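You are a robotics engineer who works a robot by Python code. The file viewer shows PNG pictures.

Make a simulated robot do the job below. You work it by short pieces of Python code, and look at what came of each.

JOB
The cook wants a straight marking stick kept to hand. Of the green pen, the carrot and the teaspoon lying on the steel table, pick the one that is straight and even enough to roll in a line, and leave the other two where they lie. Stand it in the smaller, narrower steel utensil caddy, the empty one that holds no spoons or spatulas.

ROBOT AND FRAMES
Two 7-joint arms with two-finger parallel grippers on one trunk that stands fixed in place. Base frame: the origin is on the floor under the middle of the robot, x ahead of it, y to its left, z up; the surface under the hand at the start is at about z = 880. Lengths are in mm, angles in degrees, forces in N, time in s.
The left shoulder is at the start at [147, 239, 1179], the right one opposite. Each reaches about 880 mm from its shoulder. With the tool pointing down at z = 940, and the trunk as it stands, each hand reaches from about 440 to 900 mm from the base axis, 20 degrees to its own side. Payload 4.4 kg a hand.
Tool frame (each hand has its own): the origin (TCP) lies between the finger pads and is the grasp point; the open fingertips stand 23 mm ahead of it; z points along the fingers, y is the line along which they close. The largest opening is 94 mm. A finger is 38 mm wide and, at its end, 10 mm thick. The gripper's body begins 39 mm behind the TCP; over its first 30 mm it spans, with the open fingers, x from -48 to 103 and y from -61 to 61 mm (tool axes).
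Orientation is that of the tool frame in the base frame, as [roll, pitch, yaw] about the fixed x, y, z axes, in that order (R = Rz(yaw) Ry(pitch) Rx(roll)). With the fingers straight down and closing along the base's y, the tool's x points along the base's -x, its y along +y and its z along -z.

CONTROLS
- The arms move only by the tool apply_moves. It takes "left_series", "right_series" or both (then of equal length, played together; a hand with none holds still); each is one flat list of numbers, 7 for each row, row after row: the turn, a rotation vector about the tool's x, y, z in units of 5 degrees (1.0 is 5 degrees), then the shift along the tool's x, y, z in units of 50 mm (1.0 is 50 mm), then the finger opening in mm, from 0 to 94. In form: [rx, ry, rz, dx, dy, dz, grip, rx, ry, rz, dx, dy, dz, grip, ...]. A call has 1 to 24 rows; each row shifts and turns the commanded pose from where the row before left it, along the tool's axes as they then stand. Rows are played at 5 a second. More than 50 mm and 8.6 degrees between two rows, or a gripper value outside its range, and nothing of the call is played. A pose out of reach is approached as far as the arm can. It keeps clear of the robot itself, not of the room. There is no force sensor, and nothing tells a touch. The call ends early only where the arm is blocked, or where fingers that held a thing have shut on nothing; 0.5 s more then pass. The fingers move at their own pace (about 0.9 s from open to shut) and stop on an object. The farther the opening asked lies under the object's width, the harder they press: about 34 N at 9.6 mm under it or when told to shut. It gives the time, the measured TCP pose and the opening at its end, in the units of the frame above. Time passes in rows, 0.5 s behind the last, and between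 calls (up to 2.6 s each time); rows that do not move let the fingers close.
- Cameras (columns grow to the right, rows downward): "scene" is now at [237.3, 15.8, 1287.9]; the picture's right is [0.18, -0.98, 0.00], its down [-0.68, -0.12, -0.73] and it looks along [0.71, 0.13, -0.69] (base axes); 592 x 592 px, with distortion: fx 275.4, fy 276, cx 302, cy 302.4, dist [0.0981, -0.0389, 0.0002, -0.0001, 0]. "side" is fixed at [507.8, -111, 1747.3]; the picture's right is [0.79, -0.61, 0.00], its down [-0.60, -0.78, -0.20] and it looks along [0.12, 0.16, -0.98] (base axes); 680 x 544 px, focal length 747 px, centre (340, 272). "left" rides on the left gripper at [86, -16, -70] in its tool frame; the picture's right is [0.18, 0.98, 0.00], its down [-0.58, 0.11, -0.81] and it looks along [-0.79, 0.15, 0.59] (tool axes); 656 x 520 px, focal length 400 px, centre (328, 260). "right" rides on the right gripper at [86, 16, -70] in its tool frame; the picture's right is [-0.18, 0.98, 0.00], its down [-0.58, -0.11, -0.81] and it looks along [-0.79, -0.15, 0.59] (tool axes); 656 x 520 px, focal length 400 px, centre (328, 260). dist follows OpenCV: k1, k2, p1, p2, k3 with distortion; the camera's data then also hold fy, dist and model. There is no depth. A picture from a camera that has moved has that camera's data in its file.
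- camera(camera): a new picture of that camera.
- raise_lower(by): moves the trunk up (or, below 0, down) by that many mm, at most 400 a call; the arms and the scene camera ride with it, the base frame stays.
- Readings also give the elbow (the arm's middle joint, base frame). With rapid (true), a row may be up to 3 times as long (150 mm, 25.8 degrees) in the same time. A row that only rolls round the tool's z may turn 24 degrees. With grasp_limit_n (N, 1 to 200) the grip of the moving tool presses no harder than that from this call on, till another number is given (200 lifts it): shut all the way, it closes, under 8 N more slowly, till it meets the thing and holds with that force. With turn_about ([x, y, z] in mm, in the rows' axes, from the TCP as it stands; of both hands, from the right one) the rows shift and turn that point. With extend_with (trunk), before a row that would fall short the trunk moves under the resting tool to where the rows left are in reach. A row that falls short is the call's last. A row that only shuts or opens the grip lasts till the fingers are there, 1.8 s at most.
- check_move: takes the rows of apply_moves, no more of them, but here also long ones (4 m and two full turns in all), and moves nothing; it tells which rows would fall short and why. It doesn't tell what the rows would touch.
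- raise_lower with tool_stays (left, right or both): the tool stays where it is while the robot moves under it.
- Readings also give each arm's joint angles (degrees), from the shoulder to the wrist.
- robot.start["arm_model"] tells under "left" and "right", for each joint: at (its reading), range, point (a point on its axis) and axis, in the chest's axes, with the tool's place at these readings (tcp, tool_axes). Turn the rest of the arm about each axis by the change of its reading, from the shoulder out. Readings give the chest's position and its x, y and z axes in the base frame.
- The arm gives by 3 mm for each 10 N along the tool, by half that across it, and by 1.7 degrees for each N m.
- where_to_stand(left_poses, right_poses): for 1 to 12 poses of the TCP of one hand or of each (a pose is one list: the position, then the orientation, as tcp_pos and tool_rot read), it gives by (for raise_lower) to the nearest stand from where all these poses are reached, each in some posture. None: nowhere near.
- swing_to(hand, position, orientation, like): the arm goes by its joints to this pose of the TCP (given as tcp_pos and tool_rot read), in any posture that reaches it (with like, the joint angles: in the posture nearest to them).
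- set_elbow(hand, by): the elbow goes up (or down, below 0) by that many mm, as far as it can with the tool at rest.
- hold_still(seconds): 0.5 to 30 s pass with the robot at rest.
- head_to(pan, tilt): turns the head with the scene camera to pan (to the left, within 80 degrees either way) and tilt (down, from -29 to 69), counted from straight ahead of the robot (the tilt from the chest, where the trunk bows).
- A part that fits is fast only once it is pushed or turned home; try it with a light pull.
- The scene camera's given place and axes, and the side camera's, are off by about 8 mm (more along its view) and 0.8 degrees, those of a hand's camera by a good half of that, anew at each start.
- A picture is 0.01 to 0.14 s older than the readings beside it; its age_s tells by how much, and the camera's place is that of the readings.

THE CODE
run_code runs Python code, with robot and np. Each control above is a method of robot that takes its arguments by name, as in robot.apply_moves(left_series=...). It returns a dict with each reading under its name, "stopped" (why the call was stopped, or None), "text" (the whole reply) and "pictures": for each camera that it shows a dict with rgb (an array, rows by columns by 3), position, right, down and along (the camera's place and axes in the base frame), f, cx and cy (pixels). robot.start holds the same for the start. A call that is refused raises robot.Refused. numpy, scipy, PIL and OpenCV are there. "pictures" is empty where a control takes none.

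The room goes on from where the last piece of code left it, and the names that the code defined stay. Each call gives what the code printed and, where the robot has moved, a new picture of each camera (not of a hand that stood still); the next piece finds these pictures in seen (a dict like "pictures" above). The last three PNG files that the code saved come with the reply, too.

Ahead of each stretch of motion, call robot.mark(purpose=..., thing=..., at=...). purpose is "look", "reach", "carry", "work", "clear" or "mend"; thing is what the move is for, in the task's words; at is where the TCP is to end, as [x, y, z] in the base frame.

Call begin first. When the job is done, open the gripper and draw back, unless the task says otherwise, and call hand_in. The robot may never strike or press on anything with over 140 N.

Request:
begin()

```text
The code runs in /workdir/runs/start0.
t: 0.0
left_tcp_pos: [601.5, 192.9, 1113.6]
left_tool_rot: [-180.0, -0.1, 179.9]
left_gripper_width: 93.9
left_joint angles: [87.0, 64.1, -48.8, 109.9, -85.3, 105.0, -114.7]
left_elbow: [434.5, 482.4, 1181.9]
right_tcp_pos: [466.6, -250.2, 1109.0]
right_tool_rot: [180.0, 0.0, -180.0]
right_gripper_width: 94.0
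right_joint angles: [67.7, 76.7, -27.2, 134.5, -77.4, 107.4, -106.1]
right_elbow: [344.5, -557.4, 1160.9]
trunk travel left (down, up): [-179.0, 209.0]
chest position: [101.1, -0.9, 1172.5]
chest axes: [[0.9613, 0.0, -0.2754], [0.0, 1.0, 0.0], [0.2754, 0.0, 0.9613]]
head pan, tilt: [10.1, 43.5]
at 0 s; pictures: scene, right, left, side
```

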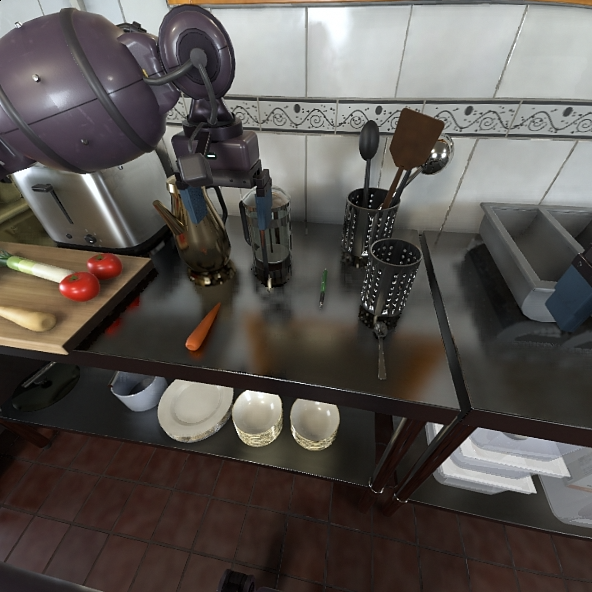

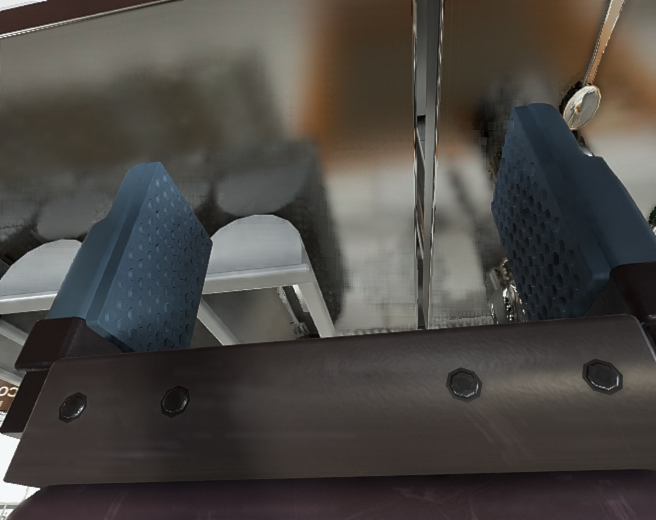

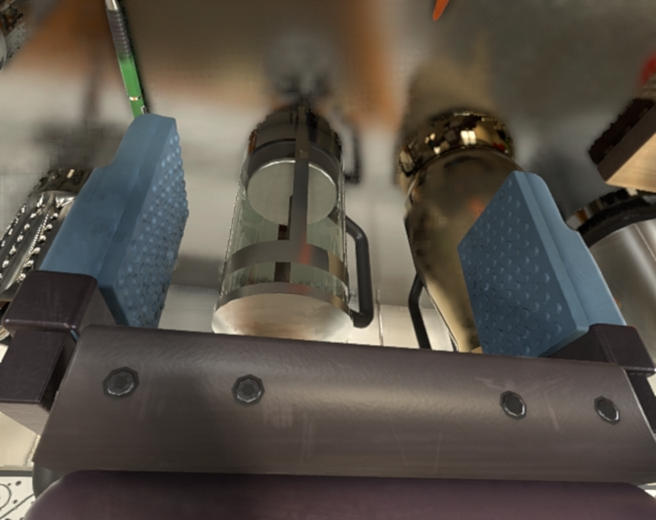

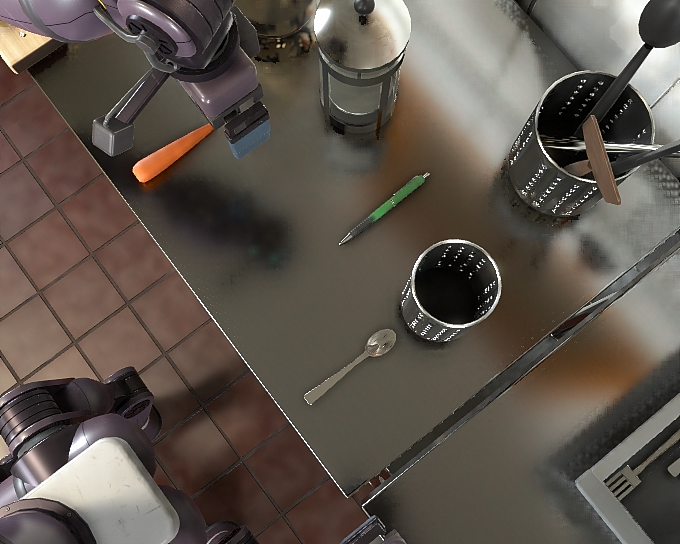

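```python
import numpy as np, cv2
from PIL import Image
S=robot.start
print(S.keys())
for k,v in S.items():
    if k not in('pictures','text'): print(k,v)
for c,p in S['pictures'].items():
    print(c,{k:v for k,v in p.items() if k!='rgb'})
def crop(p,box,sc,name):
    im=Image.fromarray(np.asarray(p['rgb']).astype(np.uint8)).crop(box)
    im=im.resize((im.width*sc,im.height*sc),Image.BICUBIC); im.save(name)
P=S['pictures']
crop(P['side'],(320,150,520,360),5,'a.png')
crop(P['scene'],(290,210,440,350),7,'b.png')
```

```text
dict_keys(['stopped', 'text', 't', 'left_tcp_pos', 'left_tool_rot', 'left_gripper_width', 'left_joint angles', 'left_elbow', 'right_tcp_pos', 'right_tool_rot', 'right_gripper_width', 'right_joint angles', 'right_elbow', 'trunk travel left (down, up)', 'chest position', 'chest axes', 'head pan, tilt', 'pictures', 'arm_model'])
stopped None
t 0.0
left_tcp_pos [601.5, 192.9, 1113.6]
left_tool_rot [-180.0, -0.1, 179.9]
left_gripper_width 93.9
left_joint angles [87.0, 64.1, -48.8, 109.9, -85.3, 105.0, -114.7]
left_elbow [434.5, 482.4, 1181.9]
right_tcp_pos [466.6, -250.2, 1109.0]
right_tool_rot [180.0, 0.0, -180.0]
right_gripper_width 94.0
right_joint angles [67.7, 76.7, -27.2, 134.5, -77.4, 107.4, -106.1]
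right_elbow [344.5, -557.4, 1160.9]
trunk travel left (down, up) [-179.0, 209.0]
chest position [101.1, -0.9, 1172.5]
chest axes [[0.9613, 0.0, -0.2754], [0.0, 1.0, 0.0], [0.2754, 0.0, 0.9613]]
head pan, tilt [10.1, 43.5]
arm_model {'left': {'at': [86.97, 64.09, -48.8, 109.91, -85.28, 105.02, -114.66], 'range': [[-66.0, 170.0], [-23.0, 147.0], [-147.0, 147.0], [2.0, 144.0], [-164.0, 164.0], [-115.0, 115.0], [-172.0, 172.0]], 'point': [[20.0, 170.8, 0.0], [41.8, 238.7, 19.8], [118.5, 318.2, 40.1], [315.8, 482.4, 101.9], [377.4, 399.1, 152.0], [451.6, 192.8, 236.6], [466.8, 192.8, 183.7]], 'axis': [[0.0, -0.9553, -0.2955], [0.0528, -0.2951, 0.954], [-0.6823, -0.7082, -0.1813], [0.4406, -0.2005, -0.875], [-0.3161, 0.8777, -0.3602], [0.8736, 0.4173, 0.2502], [-0.2754, 0.0, 0.9613]], 'slides': [False, False, False, False, False, False, False], 'tcp': [496.2, 192.8, 80.9], 'tool_axes': [[-0.9613, -0.0001, -0.2754], [-0.0001, 1.0, -0.0001], [0.2754, 0.0, -0.9613]]}, 'right': {'at': [67.69, 76.7, -27.23, 134.53, -77.4, 107.39, -106.05], 'range': [[-66.0, 170.0], [-23.0, 147.0], [-147.0, 147.0], [2.0, 144.0], [-164.0, 164.0], [-115.0, 115.0], [-172.0, 172.0]], 'point': [[20.0, -170.8, 0.0], [40.2, -240.8, 12.9], [92.9, -339.6, 20.9], [238.2, -557.0, 57.6], [283.4, -466.1, 111.7], [323.7, -250.6, 196.3], [338.8, -250.6, 143.4]], 'axis': [[0.0, -0.9553, 0.2955], [-0.3797, -0.2734, -0.8838], [0.4694, -0.8802, 0.0706], [-0.5351, -0.2199, 0.8157], [0.1715, 0.9171, 0.3598], [-0.924, 0.2764, -0.2641], [0.2748, -0.0001, -0.9615]], 'slides': [False, False, False, False, False, False, False], 'tcp': [368.2, -250.6, 40.5], 'tool_axes': [[-0.9615, -0.0001, -0.2748], [-0.0001, 1.0, -0.0001], [0.2748, -0.0001, -0.9615]]}}
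scene {'position': array([ 237.3,   15.8, 1287.9]), 'right': array([ 0.176 , -0.9844,  0.    ]), 'down': array([-0.6771, -0.1211, -0.7258]), 'along': array([ 0.7145,  0.1278, -0.6879]), 'f': 275.4, 'cx': 302.0, 'cy': 302.4, 'fy': 276.0, 'dist': array([ 0.0981, -0.0389,  0.0002, -0.0001,  0.    ]), 'model': 'radial', 'age_s': 0.037}
right {'position': array([ 381.1, -234.6, 1179.3]), 'right': array([0.1839, 0.9829, 0.0023]), 'down': array([ 0.5812, -0.1106,  0.8062]), 'along': array([ 0.7928, -0.1469, -0.5916]), 'f': 399.8, 'cx': 328.0, 'cy': 260.0, 'age_s': 0.054}
left {'position': array([ 515.7,  176.7, 1182.5]), 'right': array([-1.846e-01,  9.828e-01, -7.000e-04]), 'down': array([0.5817, 0.1099, 0.8059]), 'along': array([ 0.7922,  0.1484, -0.5921]), 'f': 399.8, 'cx': 328.0, 'cy': 260.0, 'age_s': 0.052}
side {'position': array([ 507.8, -111. , 1747.3]), 'right': array([ 0.7936, -0.6084,  0.    ]), 'down': array([-0.5956, -0.777 , -0.2038]), 'along': array([ 0.124 ,  0.1618, -0.979 ]), 'f': 747.3, 'cx': 340.0, 'cy': 272.0, 'age_s': 0.046}
at 0 s; pictures: a.png, b.png
```

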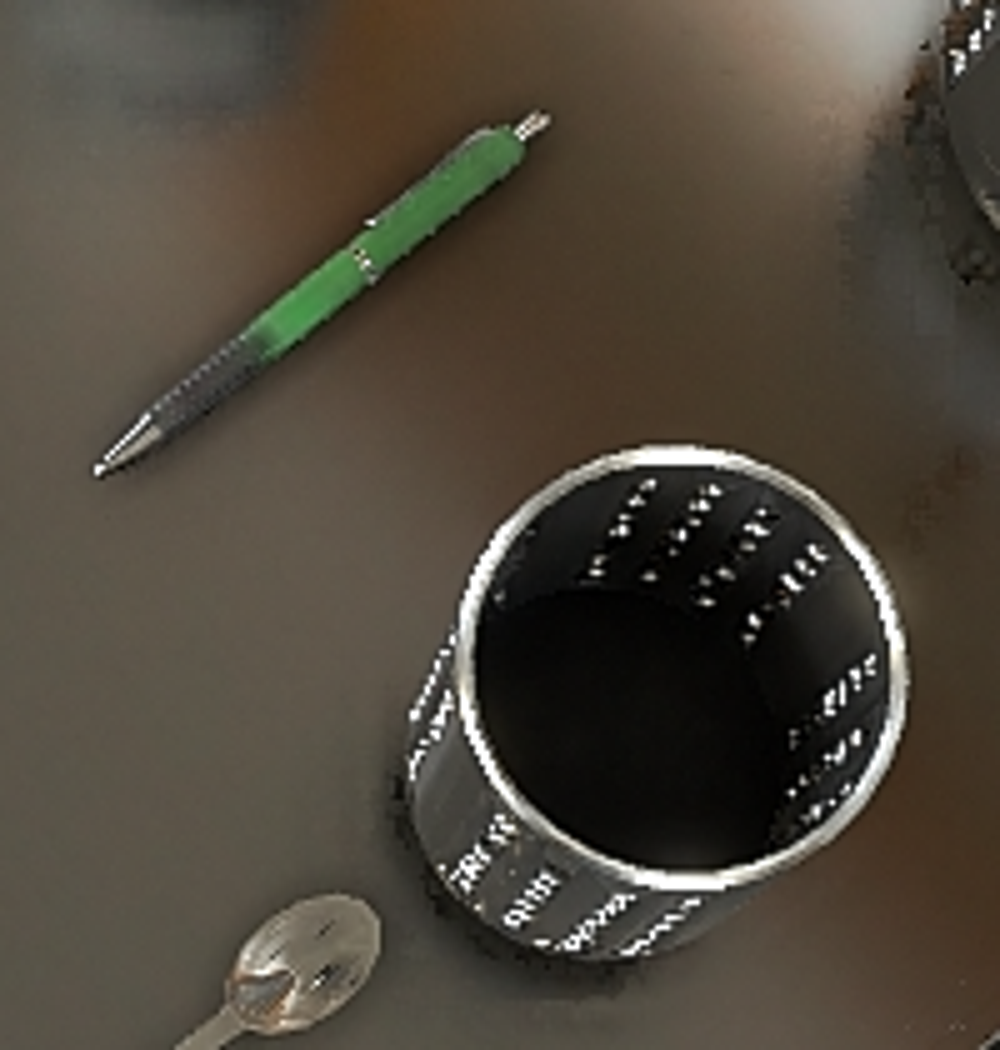

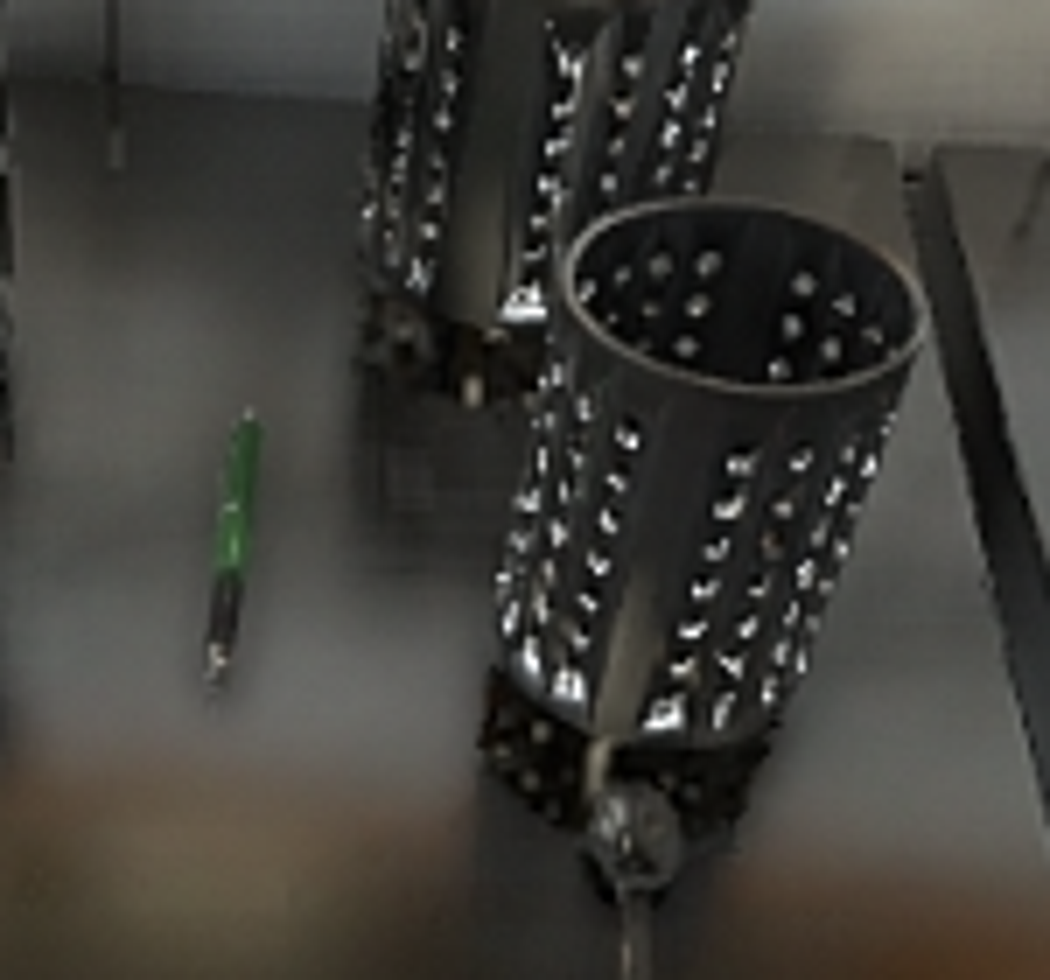

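```python
def ray(p,u,v):
    fx=p['f'];fy=p.get('fy',fx)
    if 'dist' in p:
        K=np.array([[fx,0,p['cx']],[0,fy,p['cy']],[0,0,1]])
        x,y=cv2.undistortPoints(np.array([[[u,v]]],float),K,np.array(p['dist'],float))[0,0]
    else: x=(u-p['cx'])/fx;y=(v-p['cy'])/fy
    d=np.array(p['along'])+x*np.array(p['right'])+y*np.array(p['down'])
    return np.array(p['position'],float),d/np.linalg.norm(d)
def onz(p,u,v,z):
    o,d=ray(p,u,v);return o+d*(z-o[2])/d[2]
def tri(*rs):
    A=np.zeros((3,3));b=np.zeros(3)
    for o,d in rs:
        M=np.eye(3)-np.outer(d,d);A+=M;b+=M@o
    X=np.linalg.solve(A,b)
    return X.round(1),[round(float(np.linalg.norm(np.cross(X-o,d))),1) for o,d in rs]
def proj(p,X):
    X=np.atleast_2d(np.array(X,float))-p['position']
    z=X@p['along'];x=X@p['right']/z;y=X@p['down']/z
    if 'dist' in p:
        k=p['dist'];r2=x*x+y*y;s=1+k[0]*r2+k[1]*r2*r2
        x,y=x*s+2*k[2]*x*y+k[3]*(r2+2*x*x),y*s+k[2]*(r2+2*y*y)+2*k[3]*x*y
    return np.c_[p['cx']+p['f']*x,p['cy']+p.get('fy',p['f'])*y]
a=lambda u,v:(320+u/5-.5,150+v/5-.5)
b=lambda u,v:(290+u/7-.5,210+v/7-.5)
sd,sc,lf=P['side'],P['scene'],P['left']
for n,ua,ub in [('tip',(97,472),(212,688)),('btn',(548,118),(250,410)),('band',(365,263),(235,508)),('rim',(684,667),(747,293)),('spoonbowl',(305,962),(635,835))]:
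    print(n,tri(ray(sd,*a(*ua)),ray(sc,*b(*ub))),onz(sd,*a(*ua),885).round(1),onz(sc,*b(*ub),885).round(1))
print('band left',onz(lf,135,98,885),onz(lf,111,5,885), tri(ray(sd,*a(365,263)),ray(lf,135,98)))
print('spoon end',tri(ray(sd,306,401),ray(sc,382,379)))
print('corner',tri(ray(sd,347,496),ray(sc,461,410)))
for z in (990,1000,1010,1020):
    for p,f,pts in ((sd,a,[(684,444),(908,680),(690,892),(455,660),(520,510),(840,520),(850,820),(520,830)]),(sc,b,[(563,275),(720,197),(931,315),(780,397),(640,360),(860,228),(610,212),(890,372)])):
        Q=np.array([onz(p,*f(*q),z) for q in pts])[:,:2]
        s=np.linalg.lstsq(np.c_[2*Q,np.ones(len(Q))],(Q**2).sum(1),rcond=None)[0]
        r=np.sqrt(s[2]+s[:2]@s[:2]);print(z,s[:2].round(1),round(r,1),np.std(np.linalg.norm(Q-s[:2],axis=1)).round(1))
print('caddy base', onz(sd,*a(470,905),880),onz(sd,*a(600,958),880),onz(sd,*a(408,780),880),onz(sc,*b(640,745),880))
print('press base',onz(sd,352,140,880),onz(sc,272,283,880),'press top',onz(sd,363,28,1060),onz(sc,266,200,1060))
crop(lf,(60,0,220,140),6,'a.png');crop(sd,(200,0,680,260),2,'b.png');crop(sc,(130,0,470,300),3,'c.png')
```

```text
tip (array([634.3,  53.5, 897.9]), [3.3, 3.3]) [636.7  59.4 885. ] [646.3  51.3 885. ]
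btn (array([773.8,  58.2, 894.4]), [2.9, 2.9]) [777.2  63.  885. ] [785.5  56.3 885. ]
band (array([715.6,  56. , 898.4]), [2.5, 2.5]) [719.3  61.2 885. ] [731.2  54.8 885. ]
rim (array([ 685.9,  -72.2, 1011.2]), [3.1, 3.1]) [717.5 -62.  885. ] [ 888.3 -116.5  885. ]
spoonbowl (array([602.1, -65.5, 894.6]), [2.6, 2.6]) [604.  -62.5 885. ] [610.  -69.9 885. ]
band left [724.85298314  56.64905054 885.        ] [655.97682492  54.24627617 885.        ] (array([717.8,  59.9, 894. ]), [0.8, 0.8])
spoon end (array([494.7, -65.8, 895.1]), [1.4, 1.4])
corner (array([ 468.3, -175.4,  891.3]), [1.4, 1.4])
990 [691.2 -67.5] 46.8 0.5
990 [720.9 -81.3] 48.9 0.8
1000 [688.7 -68.1] 46.2 0.5
1000 [704.6 -78.1] 47.3 0.8
1010 [686.3 -68.6] 45.6 0.5
1010 [688.4 -74.8] 45.6 0.8
1020 [683.9 -69.2] 45.0 0.5
1020 [672.2 -71.5] 44.0 0.7
caddy base [643.28738927 -75.14144243 880.        ] [ 659.55053504 -103.22286946  880.        ] [650.15275324 -43.21841096 880.        ] [649.96215805 -73.3289717  880.        ]
press base [730.32489939 155.05418306 880.        ] [713.02507634 171.64072658 880.        ] press top [ 766.08137687  187.86498591 1060.        ] [ 744.44020715  177.19905763 1060.        ]
at 0 s; pictures: a.png, b.png, c.png
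```

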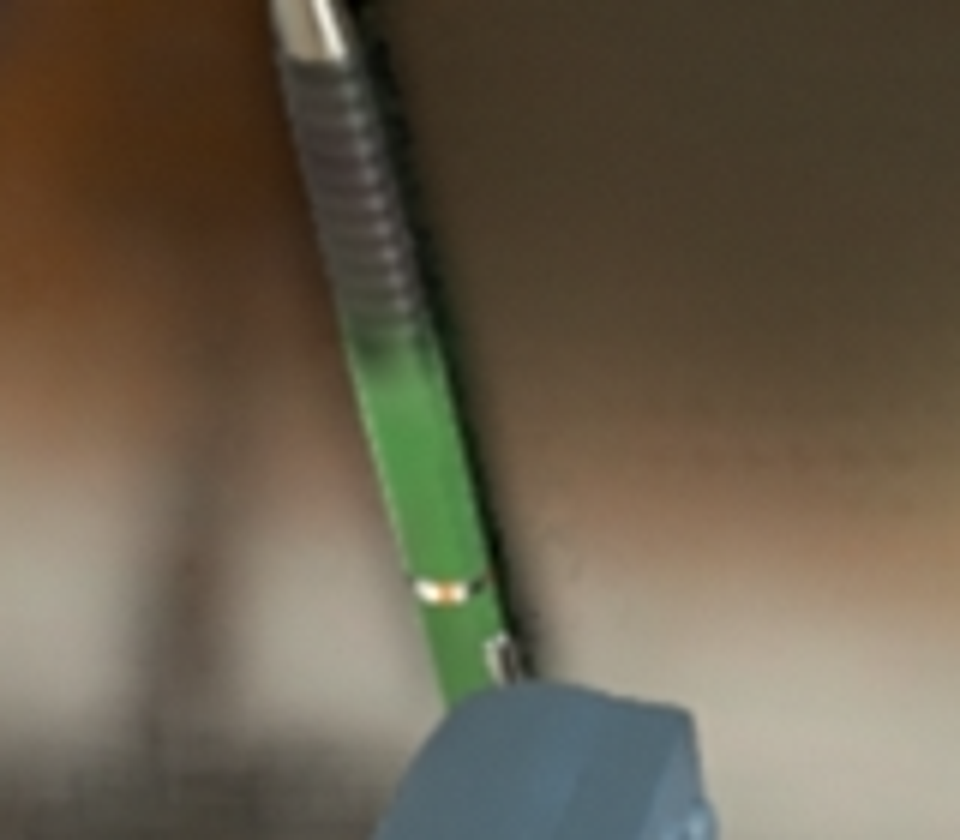

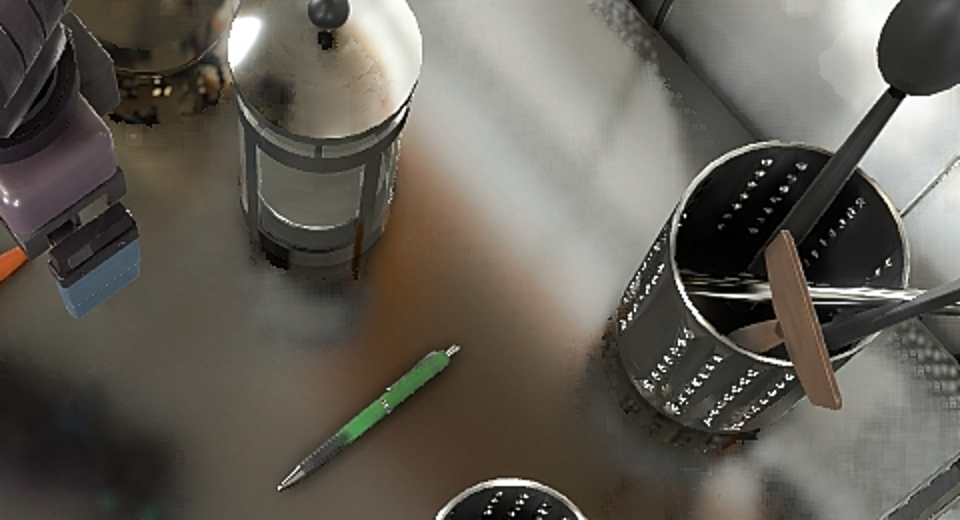

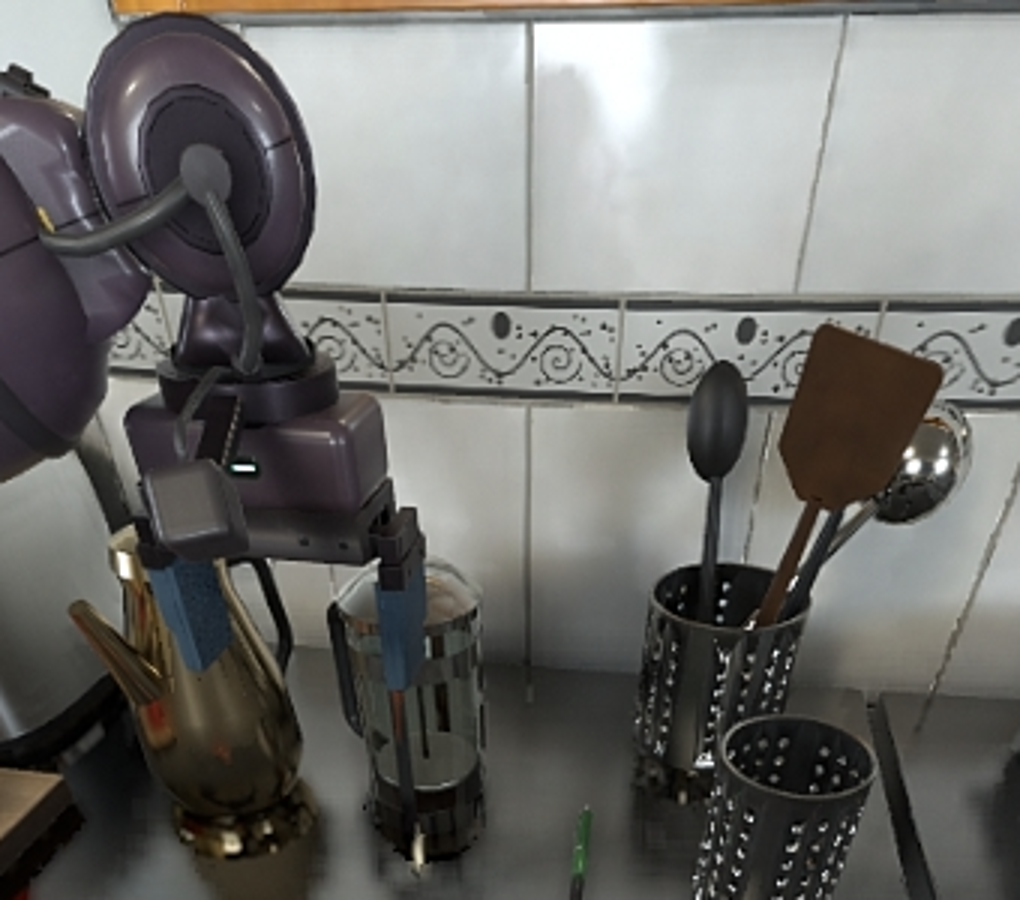

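```python
from scipy.spatial.transform import Rotation as Rot
def RT(r,h): return Rot.from_euler('xyz',r[h+'_tool_rot'],degrees=True).as_matrix(),np.array(r[h+'_tcp_pos'],float)
def finger(p,R,T,u,v,y):
    o,d=ray(p,u,v);o=R.T@(o-T);d=R.T@d
    return (o+d*(y-o[1])/d[1]).round(1)
R,T=RT(S,'right')
for q in [(160,163),(212,240),(190,345),(100,325),(130,240)]: print('R',finger(P['right'],R,T,*q,-47))
R,T=RT(S,'left')
for q in [(175,120),(189,212),(158,326),(115,320),(150,185)]: print('L-',finger(P['left'],R,T,*q,-47))
for q in [(514,172),(458,247),(482,352),(540,355),(525,250)]: print('L+',finger(P['left'],R,T,*q,47))
c=lambda u,v:(130+u/3,v/3); b2=lambda u,v:(200+u/2,v/2)
print('spatula TL',tri(ray(sd,*b2(783,235)),ray(sc,*c(822,327))))
print('spatula TR',tri(ray(sd,*b2(838,405)),ray(sc,*c(940,365))))
print('spoon',tri(ray(sd,*b2(925,40)),ray(sc,*c(718,420))))
print('big rim',tri(ray(sd,*b2(790,252)),ray(sc,*c(730,595))))
print('press lid',tri(ray(sd,*b2(326,45)),ray(sc,*c(412,585))))
print('wall',onz(sc,*c(530,668),888),onz(sc,*c(860,690),888))
crop(P['left'],(0,90,330,360),3,'a.png');crop(sd,(80,0,300,180),5,'b.png');crop(sc,(160,100,300,250),7,'c.png')
```

```text
R [ 18.  -47.   22.3]
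R [-18.8 -47.   22.5]
R [-19.3 -47.  -18.6]
R [ 18.  -47.  -30.4]
R [ 18.5 -47.   -7.2]
L- [  9.4 -47.   32.2]
L- [-31.9 -47.   33.9]
L- [-32.9 -47.  -12.6]
L- [  1.8 -47.  -28.5]
L- [  9.7 -47.    4.9]
L+ [23.  47.  14.9]
L+ [-11.2  47.   15.2]
L+ [-11.9  47.  -22.4]
L+ [ 10.3  47.  -32.4]
L+ [17.  47.  -7.4]
spatula TL (array([ 809.6,  -45.6, 1195.7]), [3.9, 3.9])
spatula TR (array([ 786.8, -108.2, 1183.4]), [1.3, 1.3])
spoon (array([ 971.6,   -3.2, 1113.1]), [4.5, 4.5])
big rim (array([ 907.6,  -31.9, 1010.9]), [4.0, 4.0])
press lid (array([ 769.6,  186.6, 1060.6]), [5.4, 5.4])
wall [997.05263199 137.44748354 888.        ] [1003.41549225 -177.81709288  888.        ]
at 0 s; pictures: a.png, b.png, c.png
```

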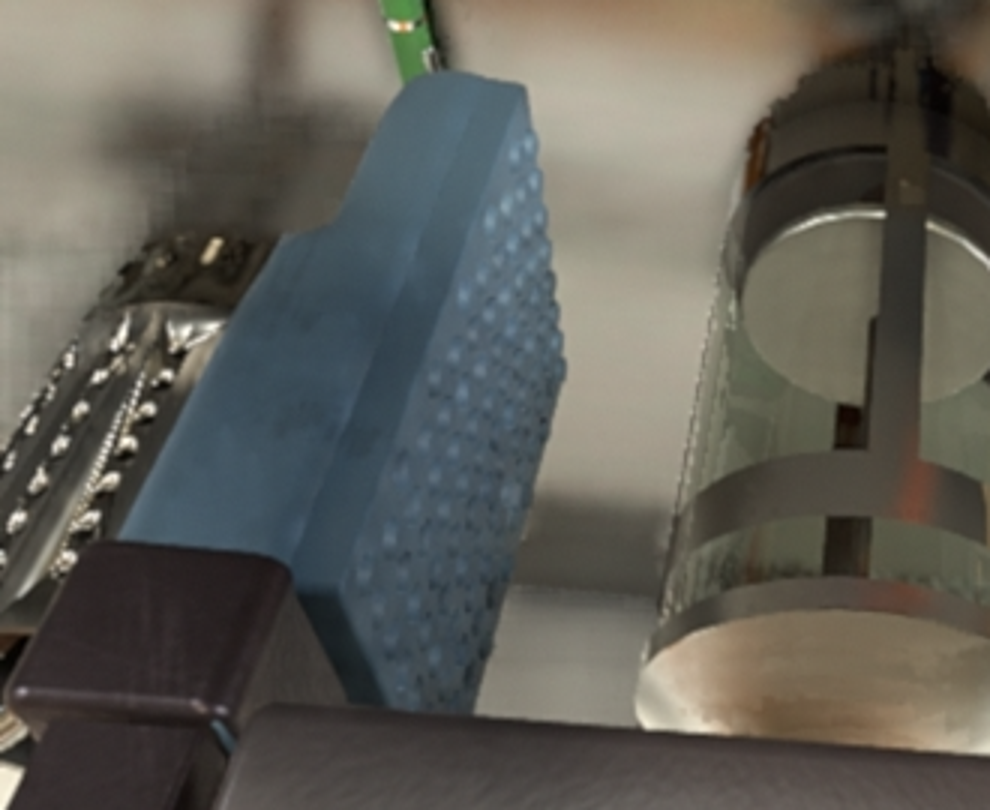

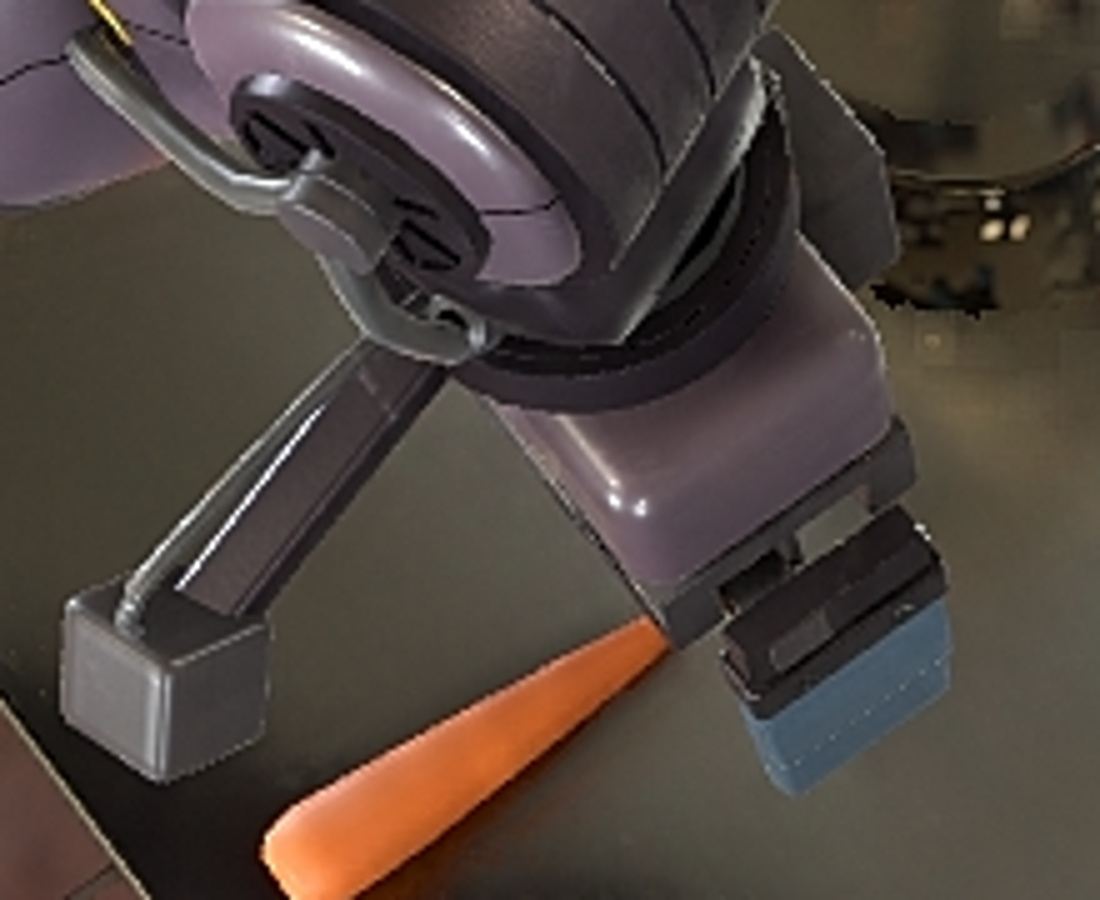

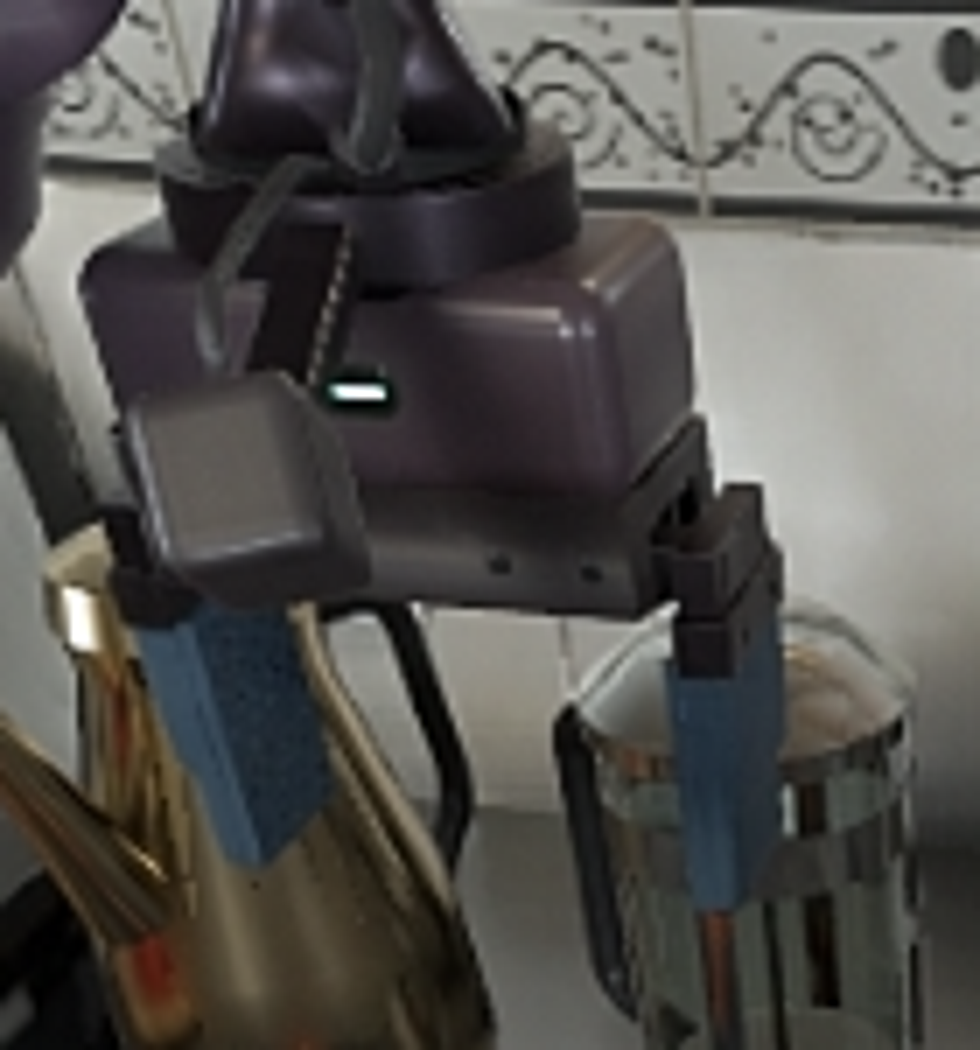

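```python
from scipy.optimize import least_squares
from scipy.spatial.transform import Slerp
def Rgrasp(alpha,yaw):
    al=np.radians(alpha)
    z=np.array([np.sin(al),0,-np.cos(al)]);y=np.array([0,1.,0]);x=np.cross(y,z)
    return Rot.from_euler('z',yaw,degrees=True).as_matrix()@np.c_[x,y,z]
def Rins(beta,head):
    be=np.radians(beta)
    z=np.array([np.cos(be),0,-np.sin(be)]);x=np.array([np.sin(be),0,np.cos(be)]);y=np.cross(z,x)
    return Rot.from_euler('z',head,degrees=True).as_matrix()@np.c_[x,y,z]
def rows(R0,T0,poses):
    out=[]
    for R1,T1,g in poses:
        rv=np.degrees(Rot.from_matrix(R0.T@R1).as_rotvec());d=R0.T@(T1-T0)
        assert np.linalg.norm(rv)<8.6 and np.linalg.norm(d)<50,(rv,d)
        out+=list(rv/5)+list(d/50)+[g];R0,T0=R1,T1
    return [float(x) for x in out]
ease=lambda s:s*s*(3-2*s)
def slerp(R0,R1,s): return R0@Rot.from_rotvec(s*Rot.from_matrix(R0.T@R1).as_rotvec()).as_matrix()
def bez(pts,s):
    pts=[np.array(p,float) for p in pts]
    while len(pts)>1: pts=[p*(1-s)+q*s for p,q in zip(pts,pts[1:])]
    return pts[0]
M=S['arm_model']['left']
def fk(q,rd=S):
    C=np.array(rd['chest axes']).T;c0=np.array(rd['chest position'])
    Rr=np.eye(3);t=np.zeros(3);pts=[]
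    for i in range(7):
        p=np.array(M['point'][i]);ax=np.array(M['axis'][i]);pts.append(C@(Rr@p+t)+c0)
        Ri=Rot.from_rotvec(ax*np.radians(q[i]-M['at'][i])).as_matrix()
        t=Rr@(p-Ri@p)+t;Rr=Rr@Ri
    return C@Rr@np.array(M['tool_axes']).T,C@(Rr@np.array(M['tcp'])+t)+c0,np.array(pts)
lo,hi=np.array(M['range']).T
def ik(R,T,q0):
    def f(q):
        r,t,_=fk(q);return np.r_[t-T,300*Rot.from_matrix(r.T@R).as_rotvec(),0.05*(q-q0)]
    return least_squares(f,q0,bounds=(lo,hi)).x
R0,T0=RT(S,'left');q=np.array(S['left_joint angles']);print(fk(q)[1],fk(q)[2].round())
Rg=Rgrasp(30,1.5);Tpre=np.array([640,56,975.])
N=12
path=[(slerp(R0,Rg,ease(i/N)),bez([T0,[610,70,1070],Tpre],ease(i/N)),94-(94-40)*min(1,i/8)) for i in range(1,N+1)]
Ri=Rins(47,-90)
more=[(Rg,np.array([655,56,918.]),0),(Rg,np.array([640,56,1000.]),0)]+[(slerp(Rg,Ri,s),bez([[640,56,1000],[620,56,1160],[686,-72,1160]],s),0) for s in np.linspace(.1,1,10)]+[(Ri,np.array([686,-72,1010.]),0)]
for R,T,g in path+more:
    q=ik(R,T,q);print(T.round(),q.round(),fk(q)[2][3].round(),fk(q)[2][5].round())
r=robot.check_move(left_series=rows(R0,T0,path));print(r['text'])
crop(P['left'],(430,150,656,380),4,'a.png')
```

```text
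[ 600.53689957  191.89881792 1113.87914502] [[ 120.  170. 1167.]
 [ 147.  238. 1180.]
 [ 226.  317. 1178.]
 [ 433.  481. 1184.]
 [ 506.  398. 1215.]
 [ 600.  192. 1276.]
 [ 600.  192. 1221.]]
[ 602.  188. 1112.] [  87.   64.  -49.  110.  -86.  105. -114.] [ 435.  479. 1182.] [ 600.  188. 1274.]
[ 603.  175. 1107.] [  87.   62.  -50.  111.  -88.  104. -113.] [ 441.  472. 1179.] [ 597.  175. 1269.]
[ 605.  157. 1099.] [  88.   60.  -51.  111.  -91.  103. -111.] [ 449.  461. 1174.] [ 592.  157. 1260.]
[ 607.  136. 1088.] [  88.   58.  -52.  112.  -95.  101. -108.] [ 458.  449. 1168.] [ 586.  136. 1248.]
[ 611.  116. 1074.] [  88.   55.  -54.  113. -100.   99. -106.] [ 466.  435. 1160.] [ 579.  115. 1232.]
[ 615.   97. 1057.] [  88.   52.  -56.  113. -106.   98. -104.] [ 473.  422. 1150.] [ 574.   96. 1214.]
[ 620.   82. 1039.] [  87.   50.  -58.  113. -112.   96. -102.] [ 477.  412. 1140.] [ 569.   81. 1193.]
[ 626.   71. 1021.] [  86.   49.  -60.  113. -118.   94. -100.] [ 480.  403. 1130.] [ 565.   69. 1171.]
[ 631.   63. 1003.] [  85.   47.  -62.  113. -123.   92.  -99.] [ 481.  398. 1120.] [ 562.   61. 1150.]
[636.  59. 989.] [  84.   46.  -64.  112. -127.   91.  -98.] [ 481.  394. 1111.] [ 560.   57. 1132.]
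[639.  57. 979.] [  84.   46.  -65.  112. -130.   90.  -97.] [ 481.  392. 1106.] [ 559.   55. 1120.]
[640.  56. 975.] [  83.   46.  -65.  112. -131.   89.  -97.] [ 481.  392. 1104.] [ 559.   54. 1115.]
[655.  56. 918.] [  80.   43.  -69.  107. -136.   84.  -98.] [ 476.  386. 1076.] [ 574.   54. 1058.]
[ 640.   56. 1000.] [  85.   46.  -64.  112. -128.   91.  -97.] [ 484.  392. 1117.] [ 559.   54. 1140.]
[ 637.   55. 1030.] [  86.   46.  -59.  111. -120.   94.  -91.] [ 486.  390. 1124.] [ 570.   57. 1178.]
[ 635.   51. 1058.] [  87.   45.  -54.  109. -113.   96.  -85.] [ 489.  385. 1129.] [ 582.   61. 1210.]
[ 636.   44. 1082.] [  88.   44.  -50.  106. -107.   98.  -78.] [ 492.  378. 1132.] [ 596.   63. 1237.]
[ 638.   36. 1102.] [  88.   43.  -46.  103. -102.   99.  -71.] [ 496.  369. 1134.] [ 610.   66. 1259.]
[ 642.   24. 1120.] [ 88.  41. -43.  99. -97.  98. -63.] [ 500.  358. 1133.] [ 624.   67. 1275.]
[ 647.   10. 1134.] [ 89.  39. -41.  96. -94.  97. -55.] [ 503.  346. 1131.] [ 638.   66. 1286.]
[ 654.   -7. 1146.] [ 89.  36. -39.  92. -92.  95. -48.] [ 506.  333. 1127.] [ 651.   64. 1291.]
[ 663.  -26. 1154.] [ 89.  34. -37.  89. -91.  92. -40.] [ 509.  318. 1121.] [ 664.   59. 1292.]
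[ 674.  -48. 1158.] [ 88.  31. -35.  86. -91.  88. -32.] [ 511.  302. 1114.] [ 675.   50. 1287.]
[ 686.  -72. 1160.] [ 88.  28. -34.  83. -92.  83. -25.] [ 512.  285. 1106.] [ 686.   38. 1278.]
[ 686.  -72. 1010.] [ 75.  27. -39.  84. -98.  74. -32.] [ 482.  299. 1022.] [ 686.   38. 1128.]
every row is in reach
at 0 s; pictures: scene, side, a.png
```

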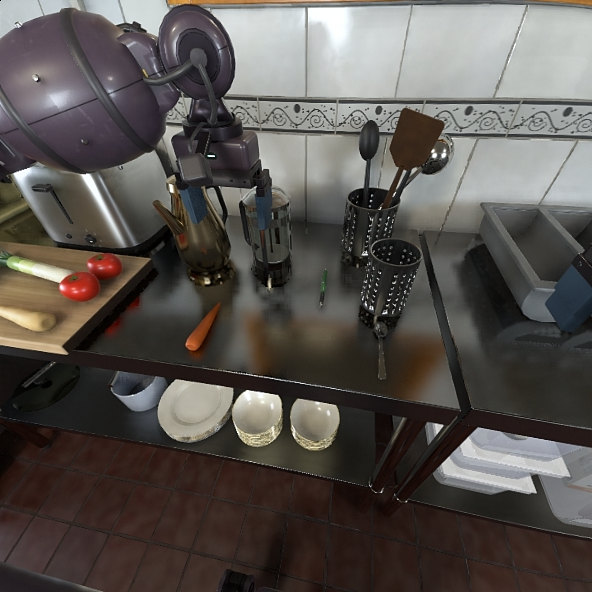

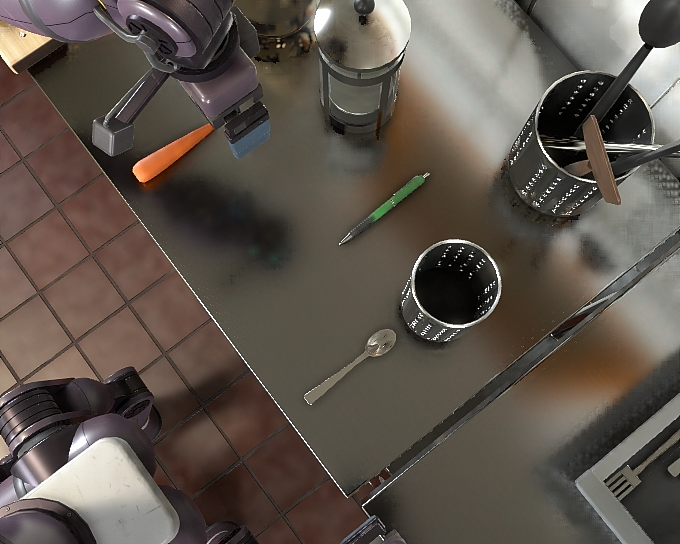

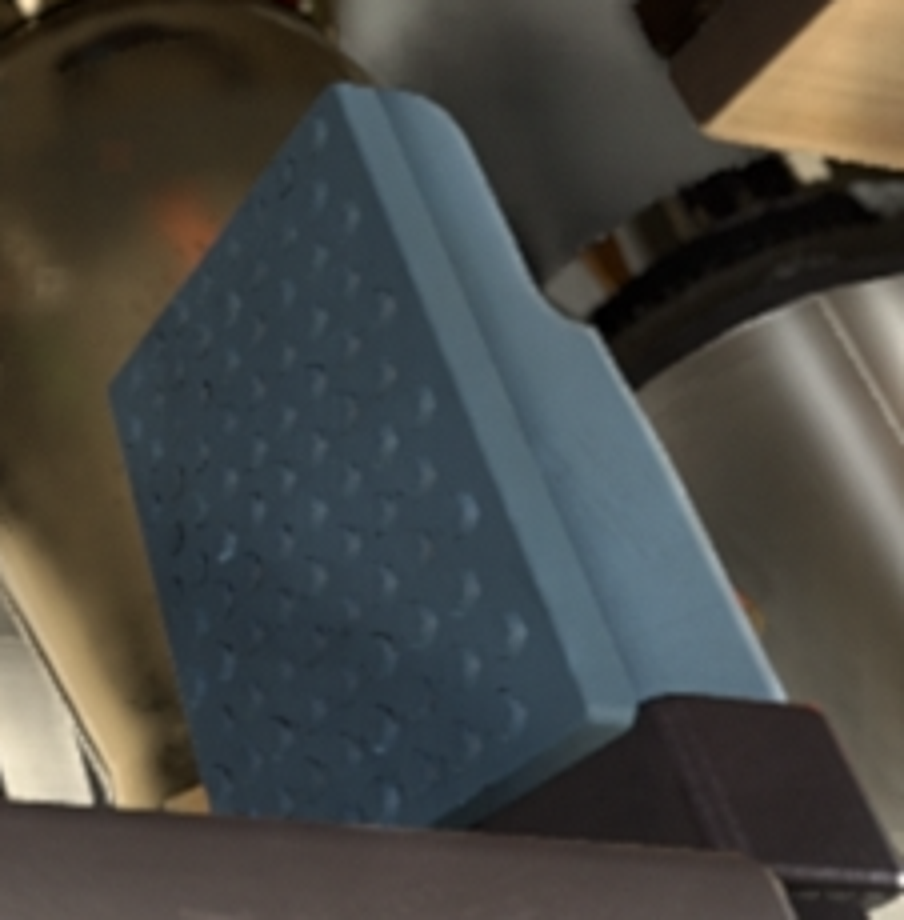

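```python
Tpre=np.array([638,56,953.])
path=[(slerp(R0,Rg,ease(i/N)),bez([T0,[605,60,1050],Tpre],ease(i/N)),94-(94-40)*min(1,i/8)) for i in range(1,N+1)]
robot.mark(purpose='reach',thing='green pen',at=[664,57,917])
r1=robot.apply_moves(left_series=rows(R0,T0,path));print(r1['text'])
```

```text
t: 2.9
left_tcp_pos: [638.6, 54.4, 953.5]
left_tool_rot: [179.9, 29.9, -178.6]
left_gripper_width: 40.5
left_joint angles: [85.5, 46.1, -71.1, 111.4, -130.8, 85.3, -94.0]
left_elbow: [483.9, 389.5, 1115.7]
right_tcp_pos: [466.7, -250.2, 1109.1]
right_tool_rot: [180.0, 0.0, -180.0]
right_gripper_width: 94.0
right_joint angles: [67.6, 76.7, -27.3, 134.5, -77.5, 107.4, -106.1]
right_elbow: [346.6, -557.0, 1160.5]
left joints allow a turn about the tool's z of: [120.0, -300.0]
trunk travel left (down, up): [-179.0, 209.0]
chest position: [100.8, -0.9, 1172.9]
chest axes: [[0.9617, 0.0, -0.2743], [0.0, 1.0, 0.0], [0.2743, 0.0, 0.9617]]
head pan, tilt: [10.1, 43.5]
at 3 s; pictures: scene, left, side
```

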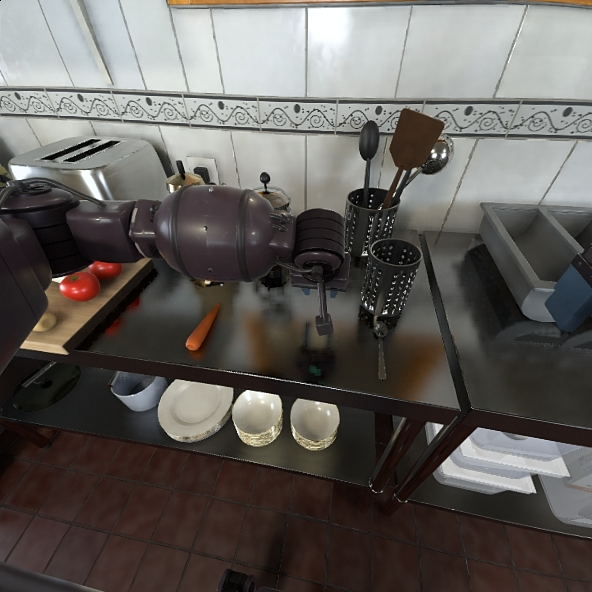

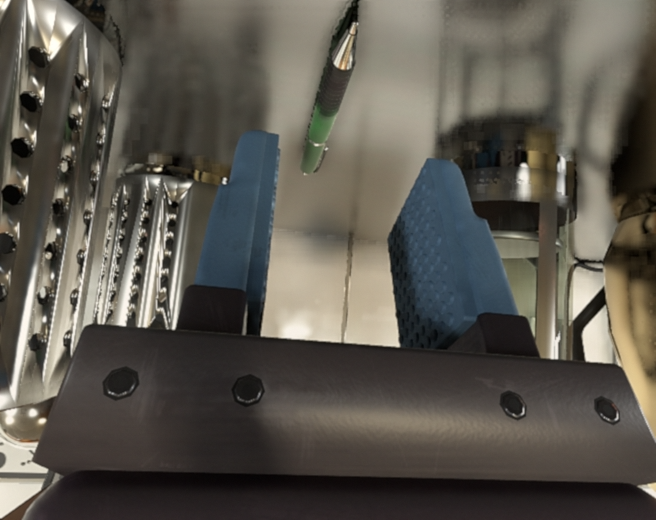

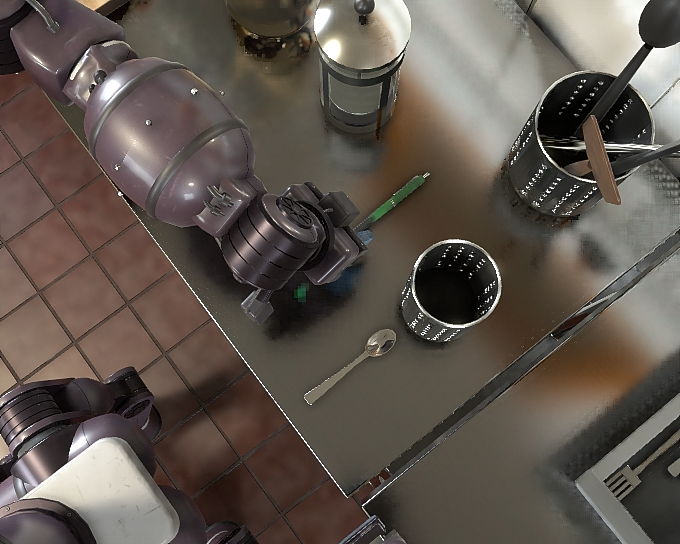

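```python
P1=dict(seen);l1=P1['left'];print({k:v for k,v in l1.items() if k!='rgb'})
crop(l1,(270,0,400,190),6,'a.png');crop(l1,(220,110,500,360),4,'b.png');crop(l1,(0,0,250,260),4,'c.png')
```

```text
{'position': array([530.1,  35.7, 971.8]), 'right': array([-0.1827,  0.9788, -0.093 ]), 'down': array([0.1016, 0.1127, 0.9885]), 'along': array([ 0.9779,  0.1711, -0.12  ]), 'f': 399.8, 'cx': 328.0, 'cy': 260.0, 'age_s': 0.032}
at 3 s; pictures: a.png, b.png, c.png
```

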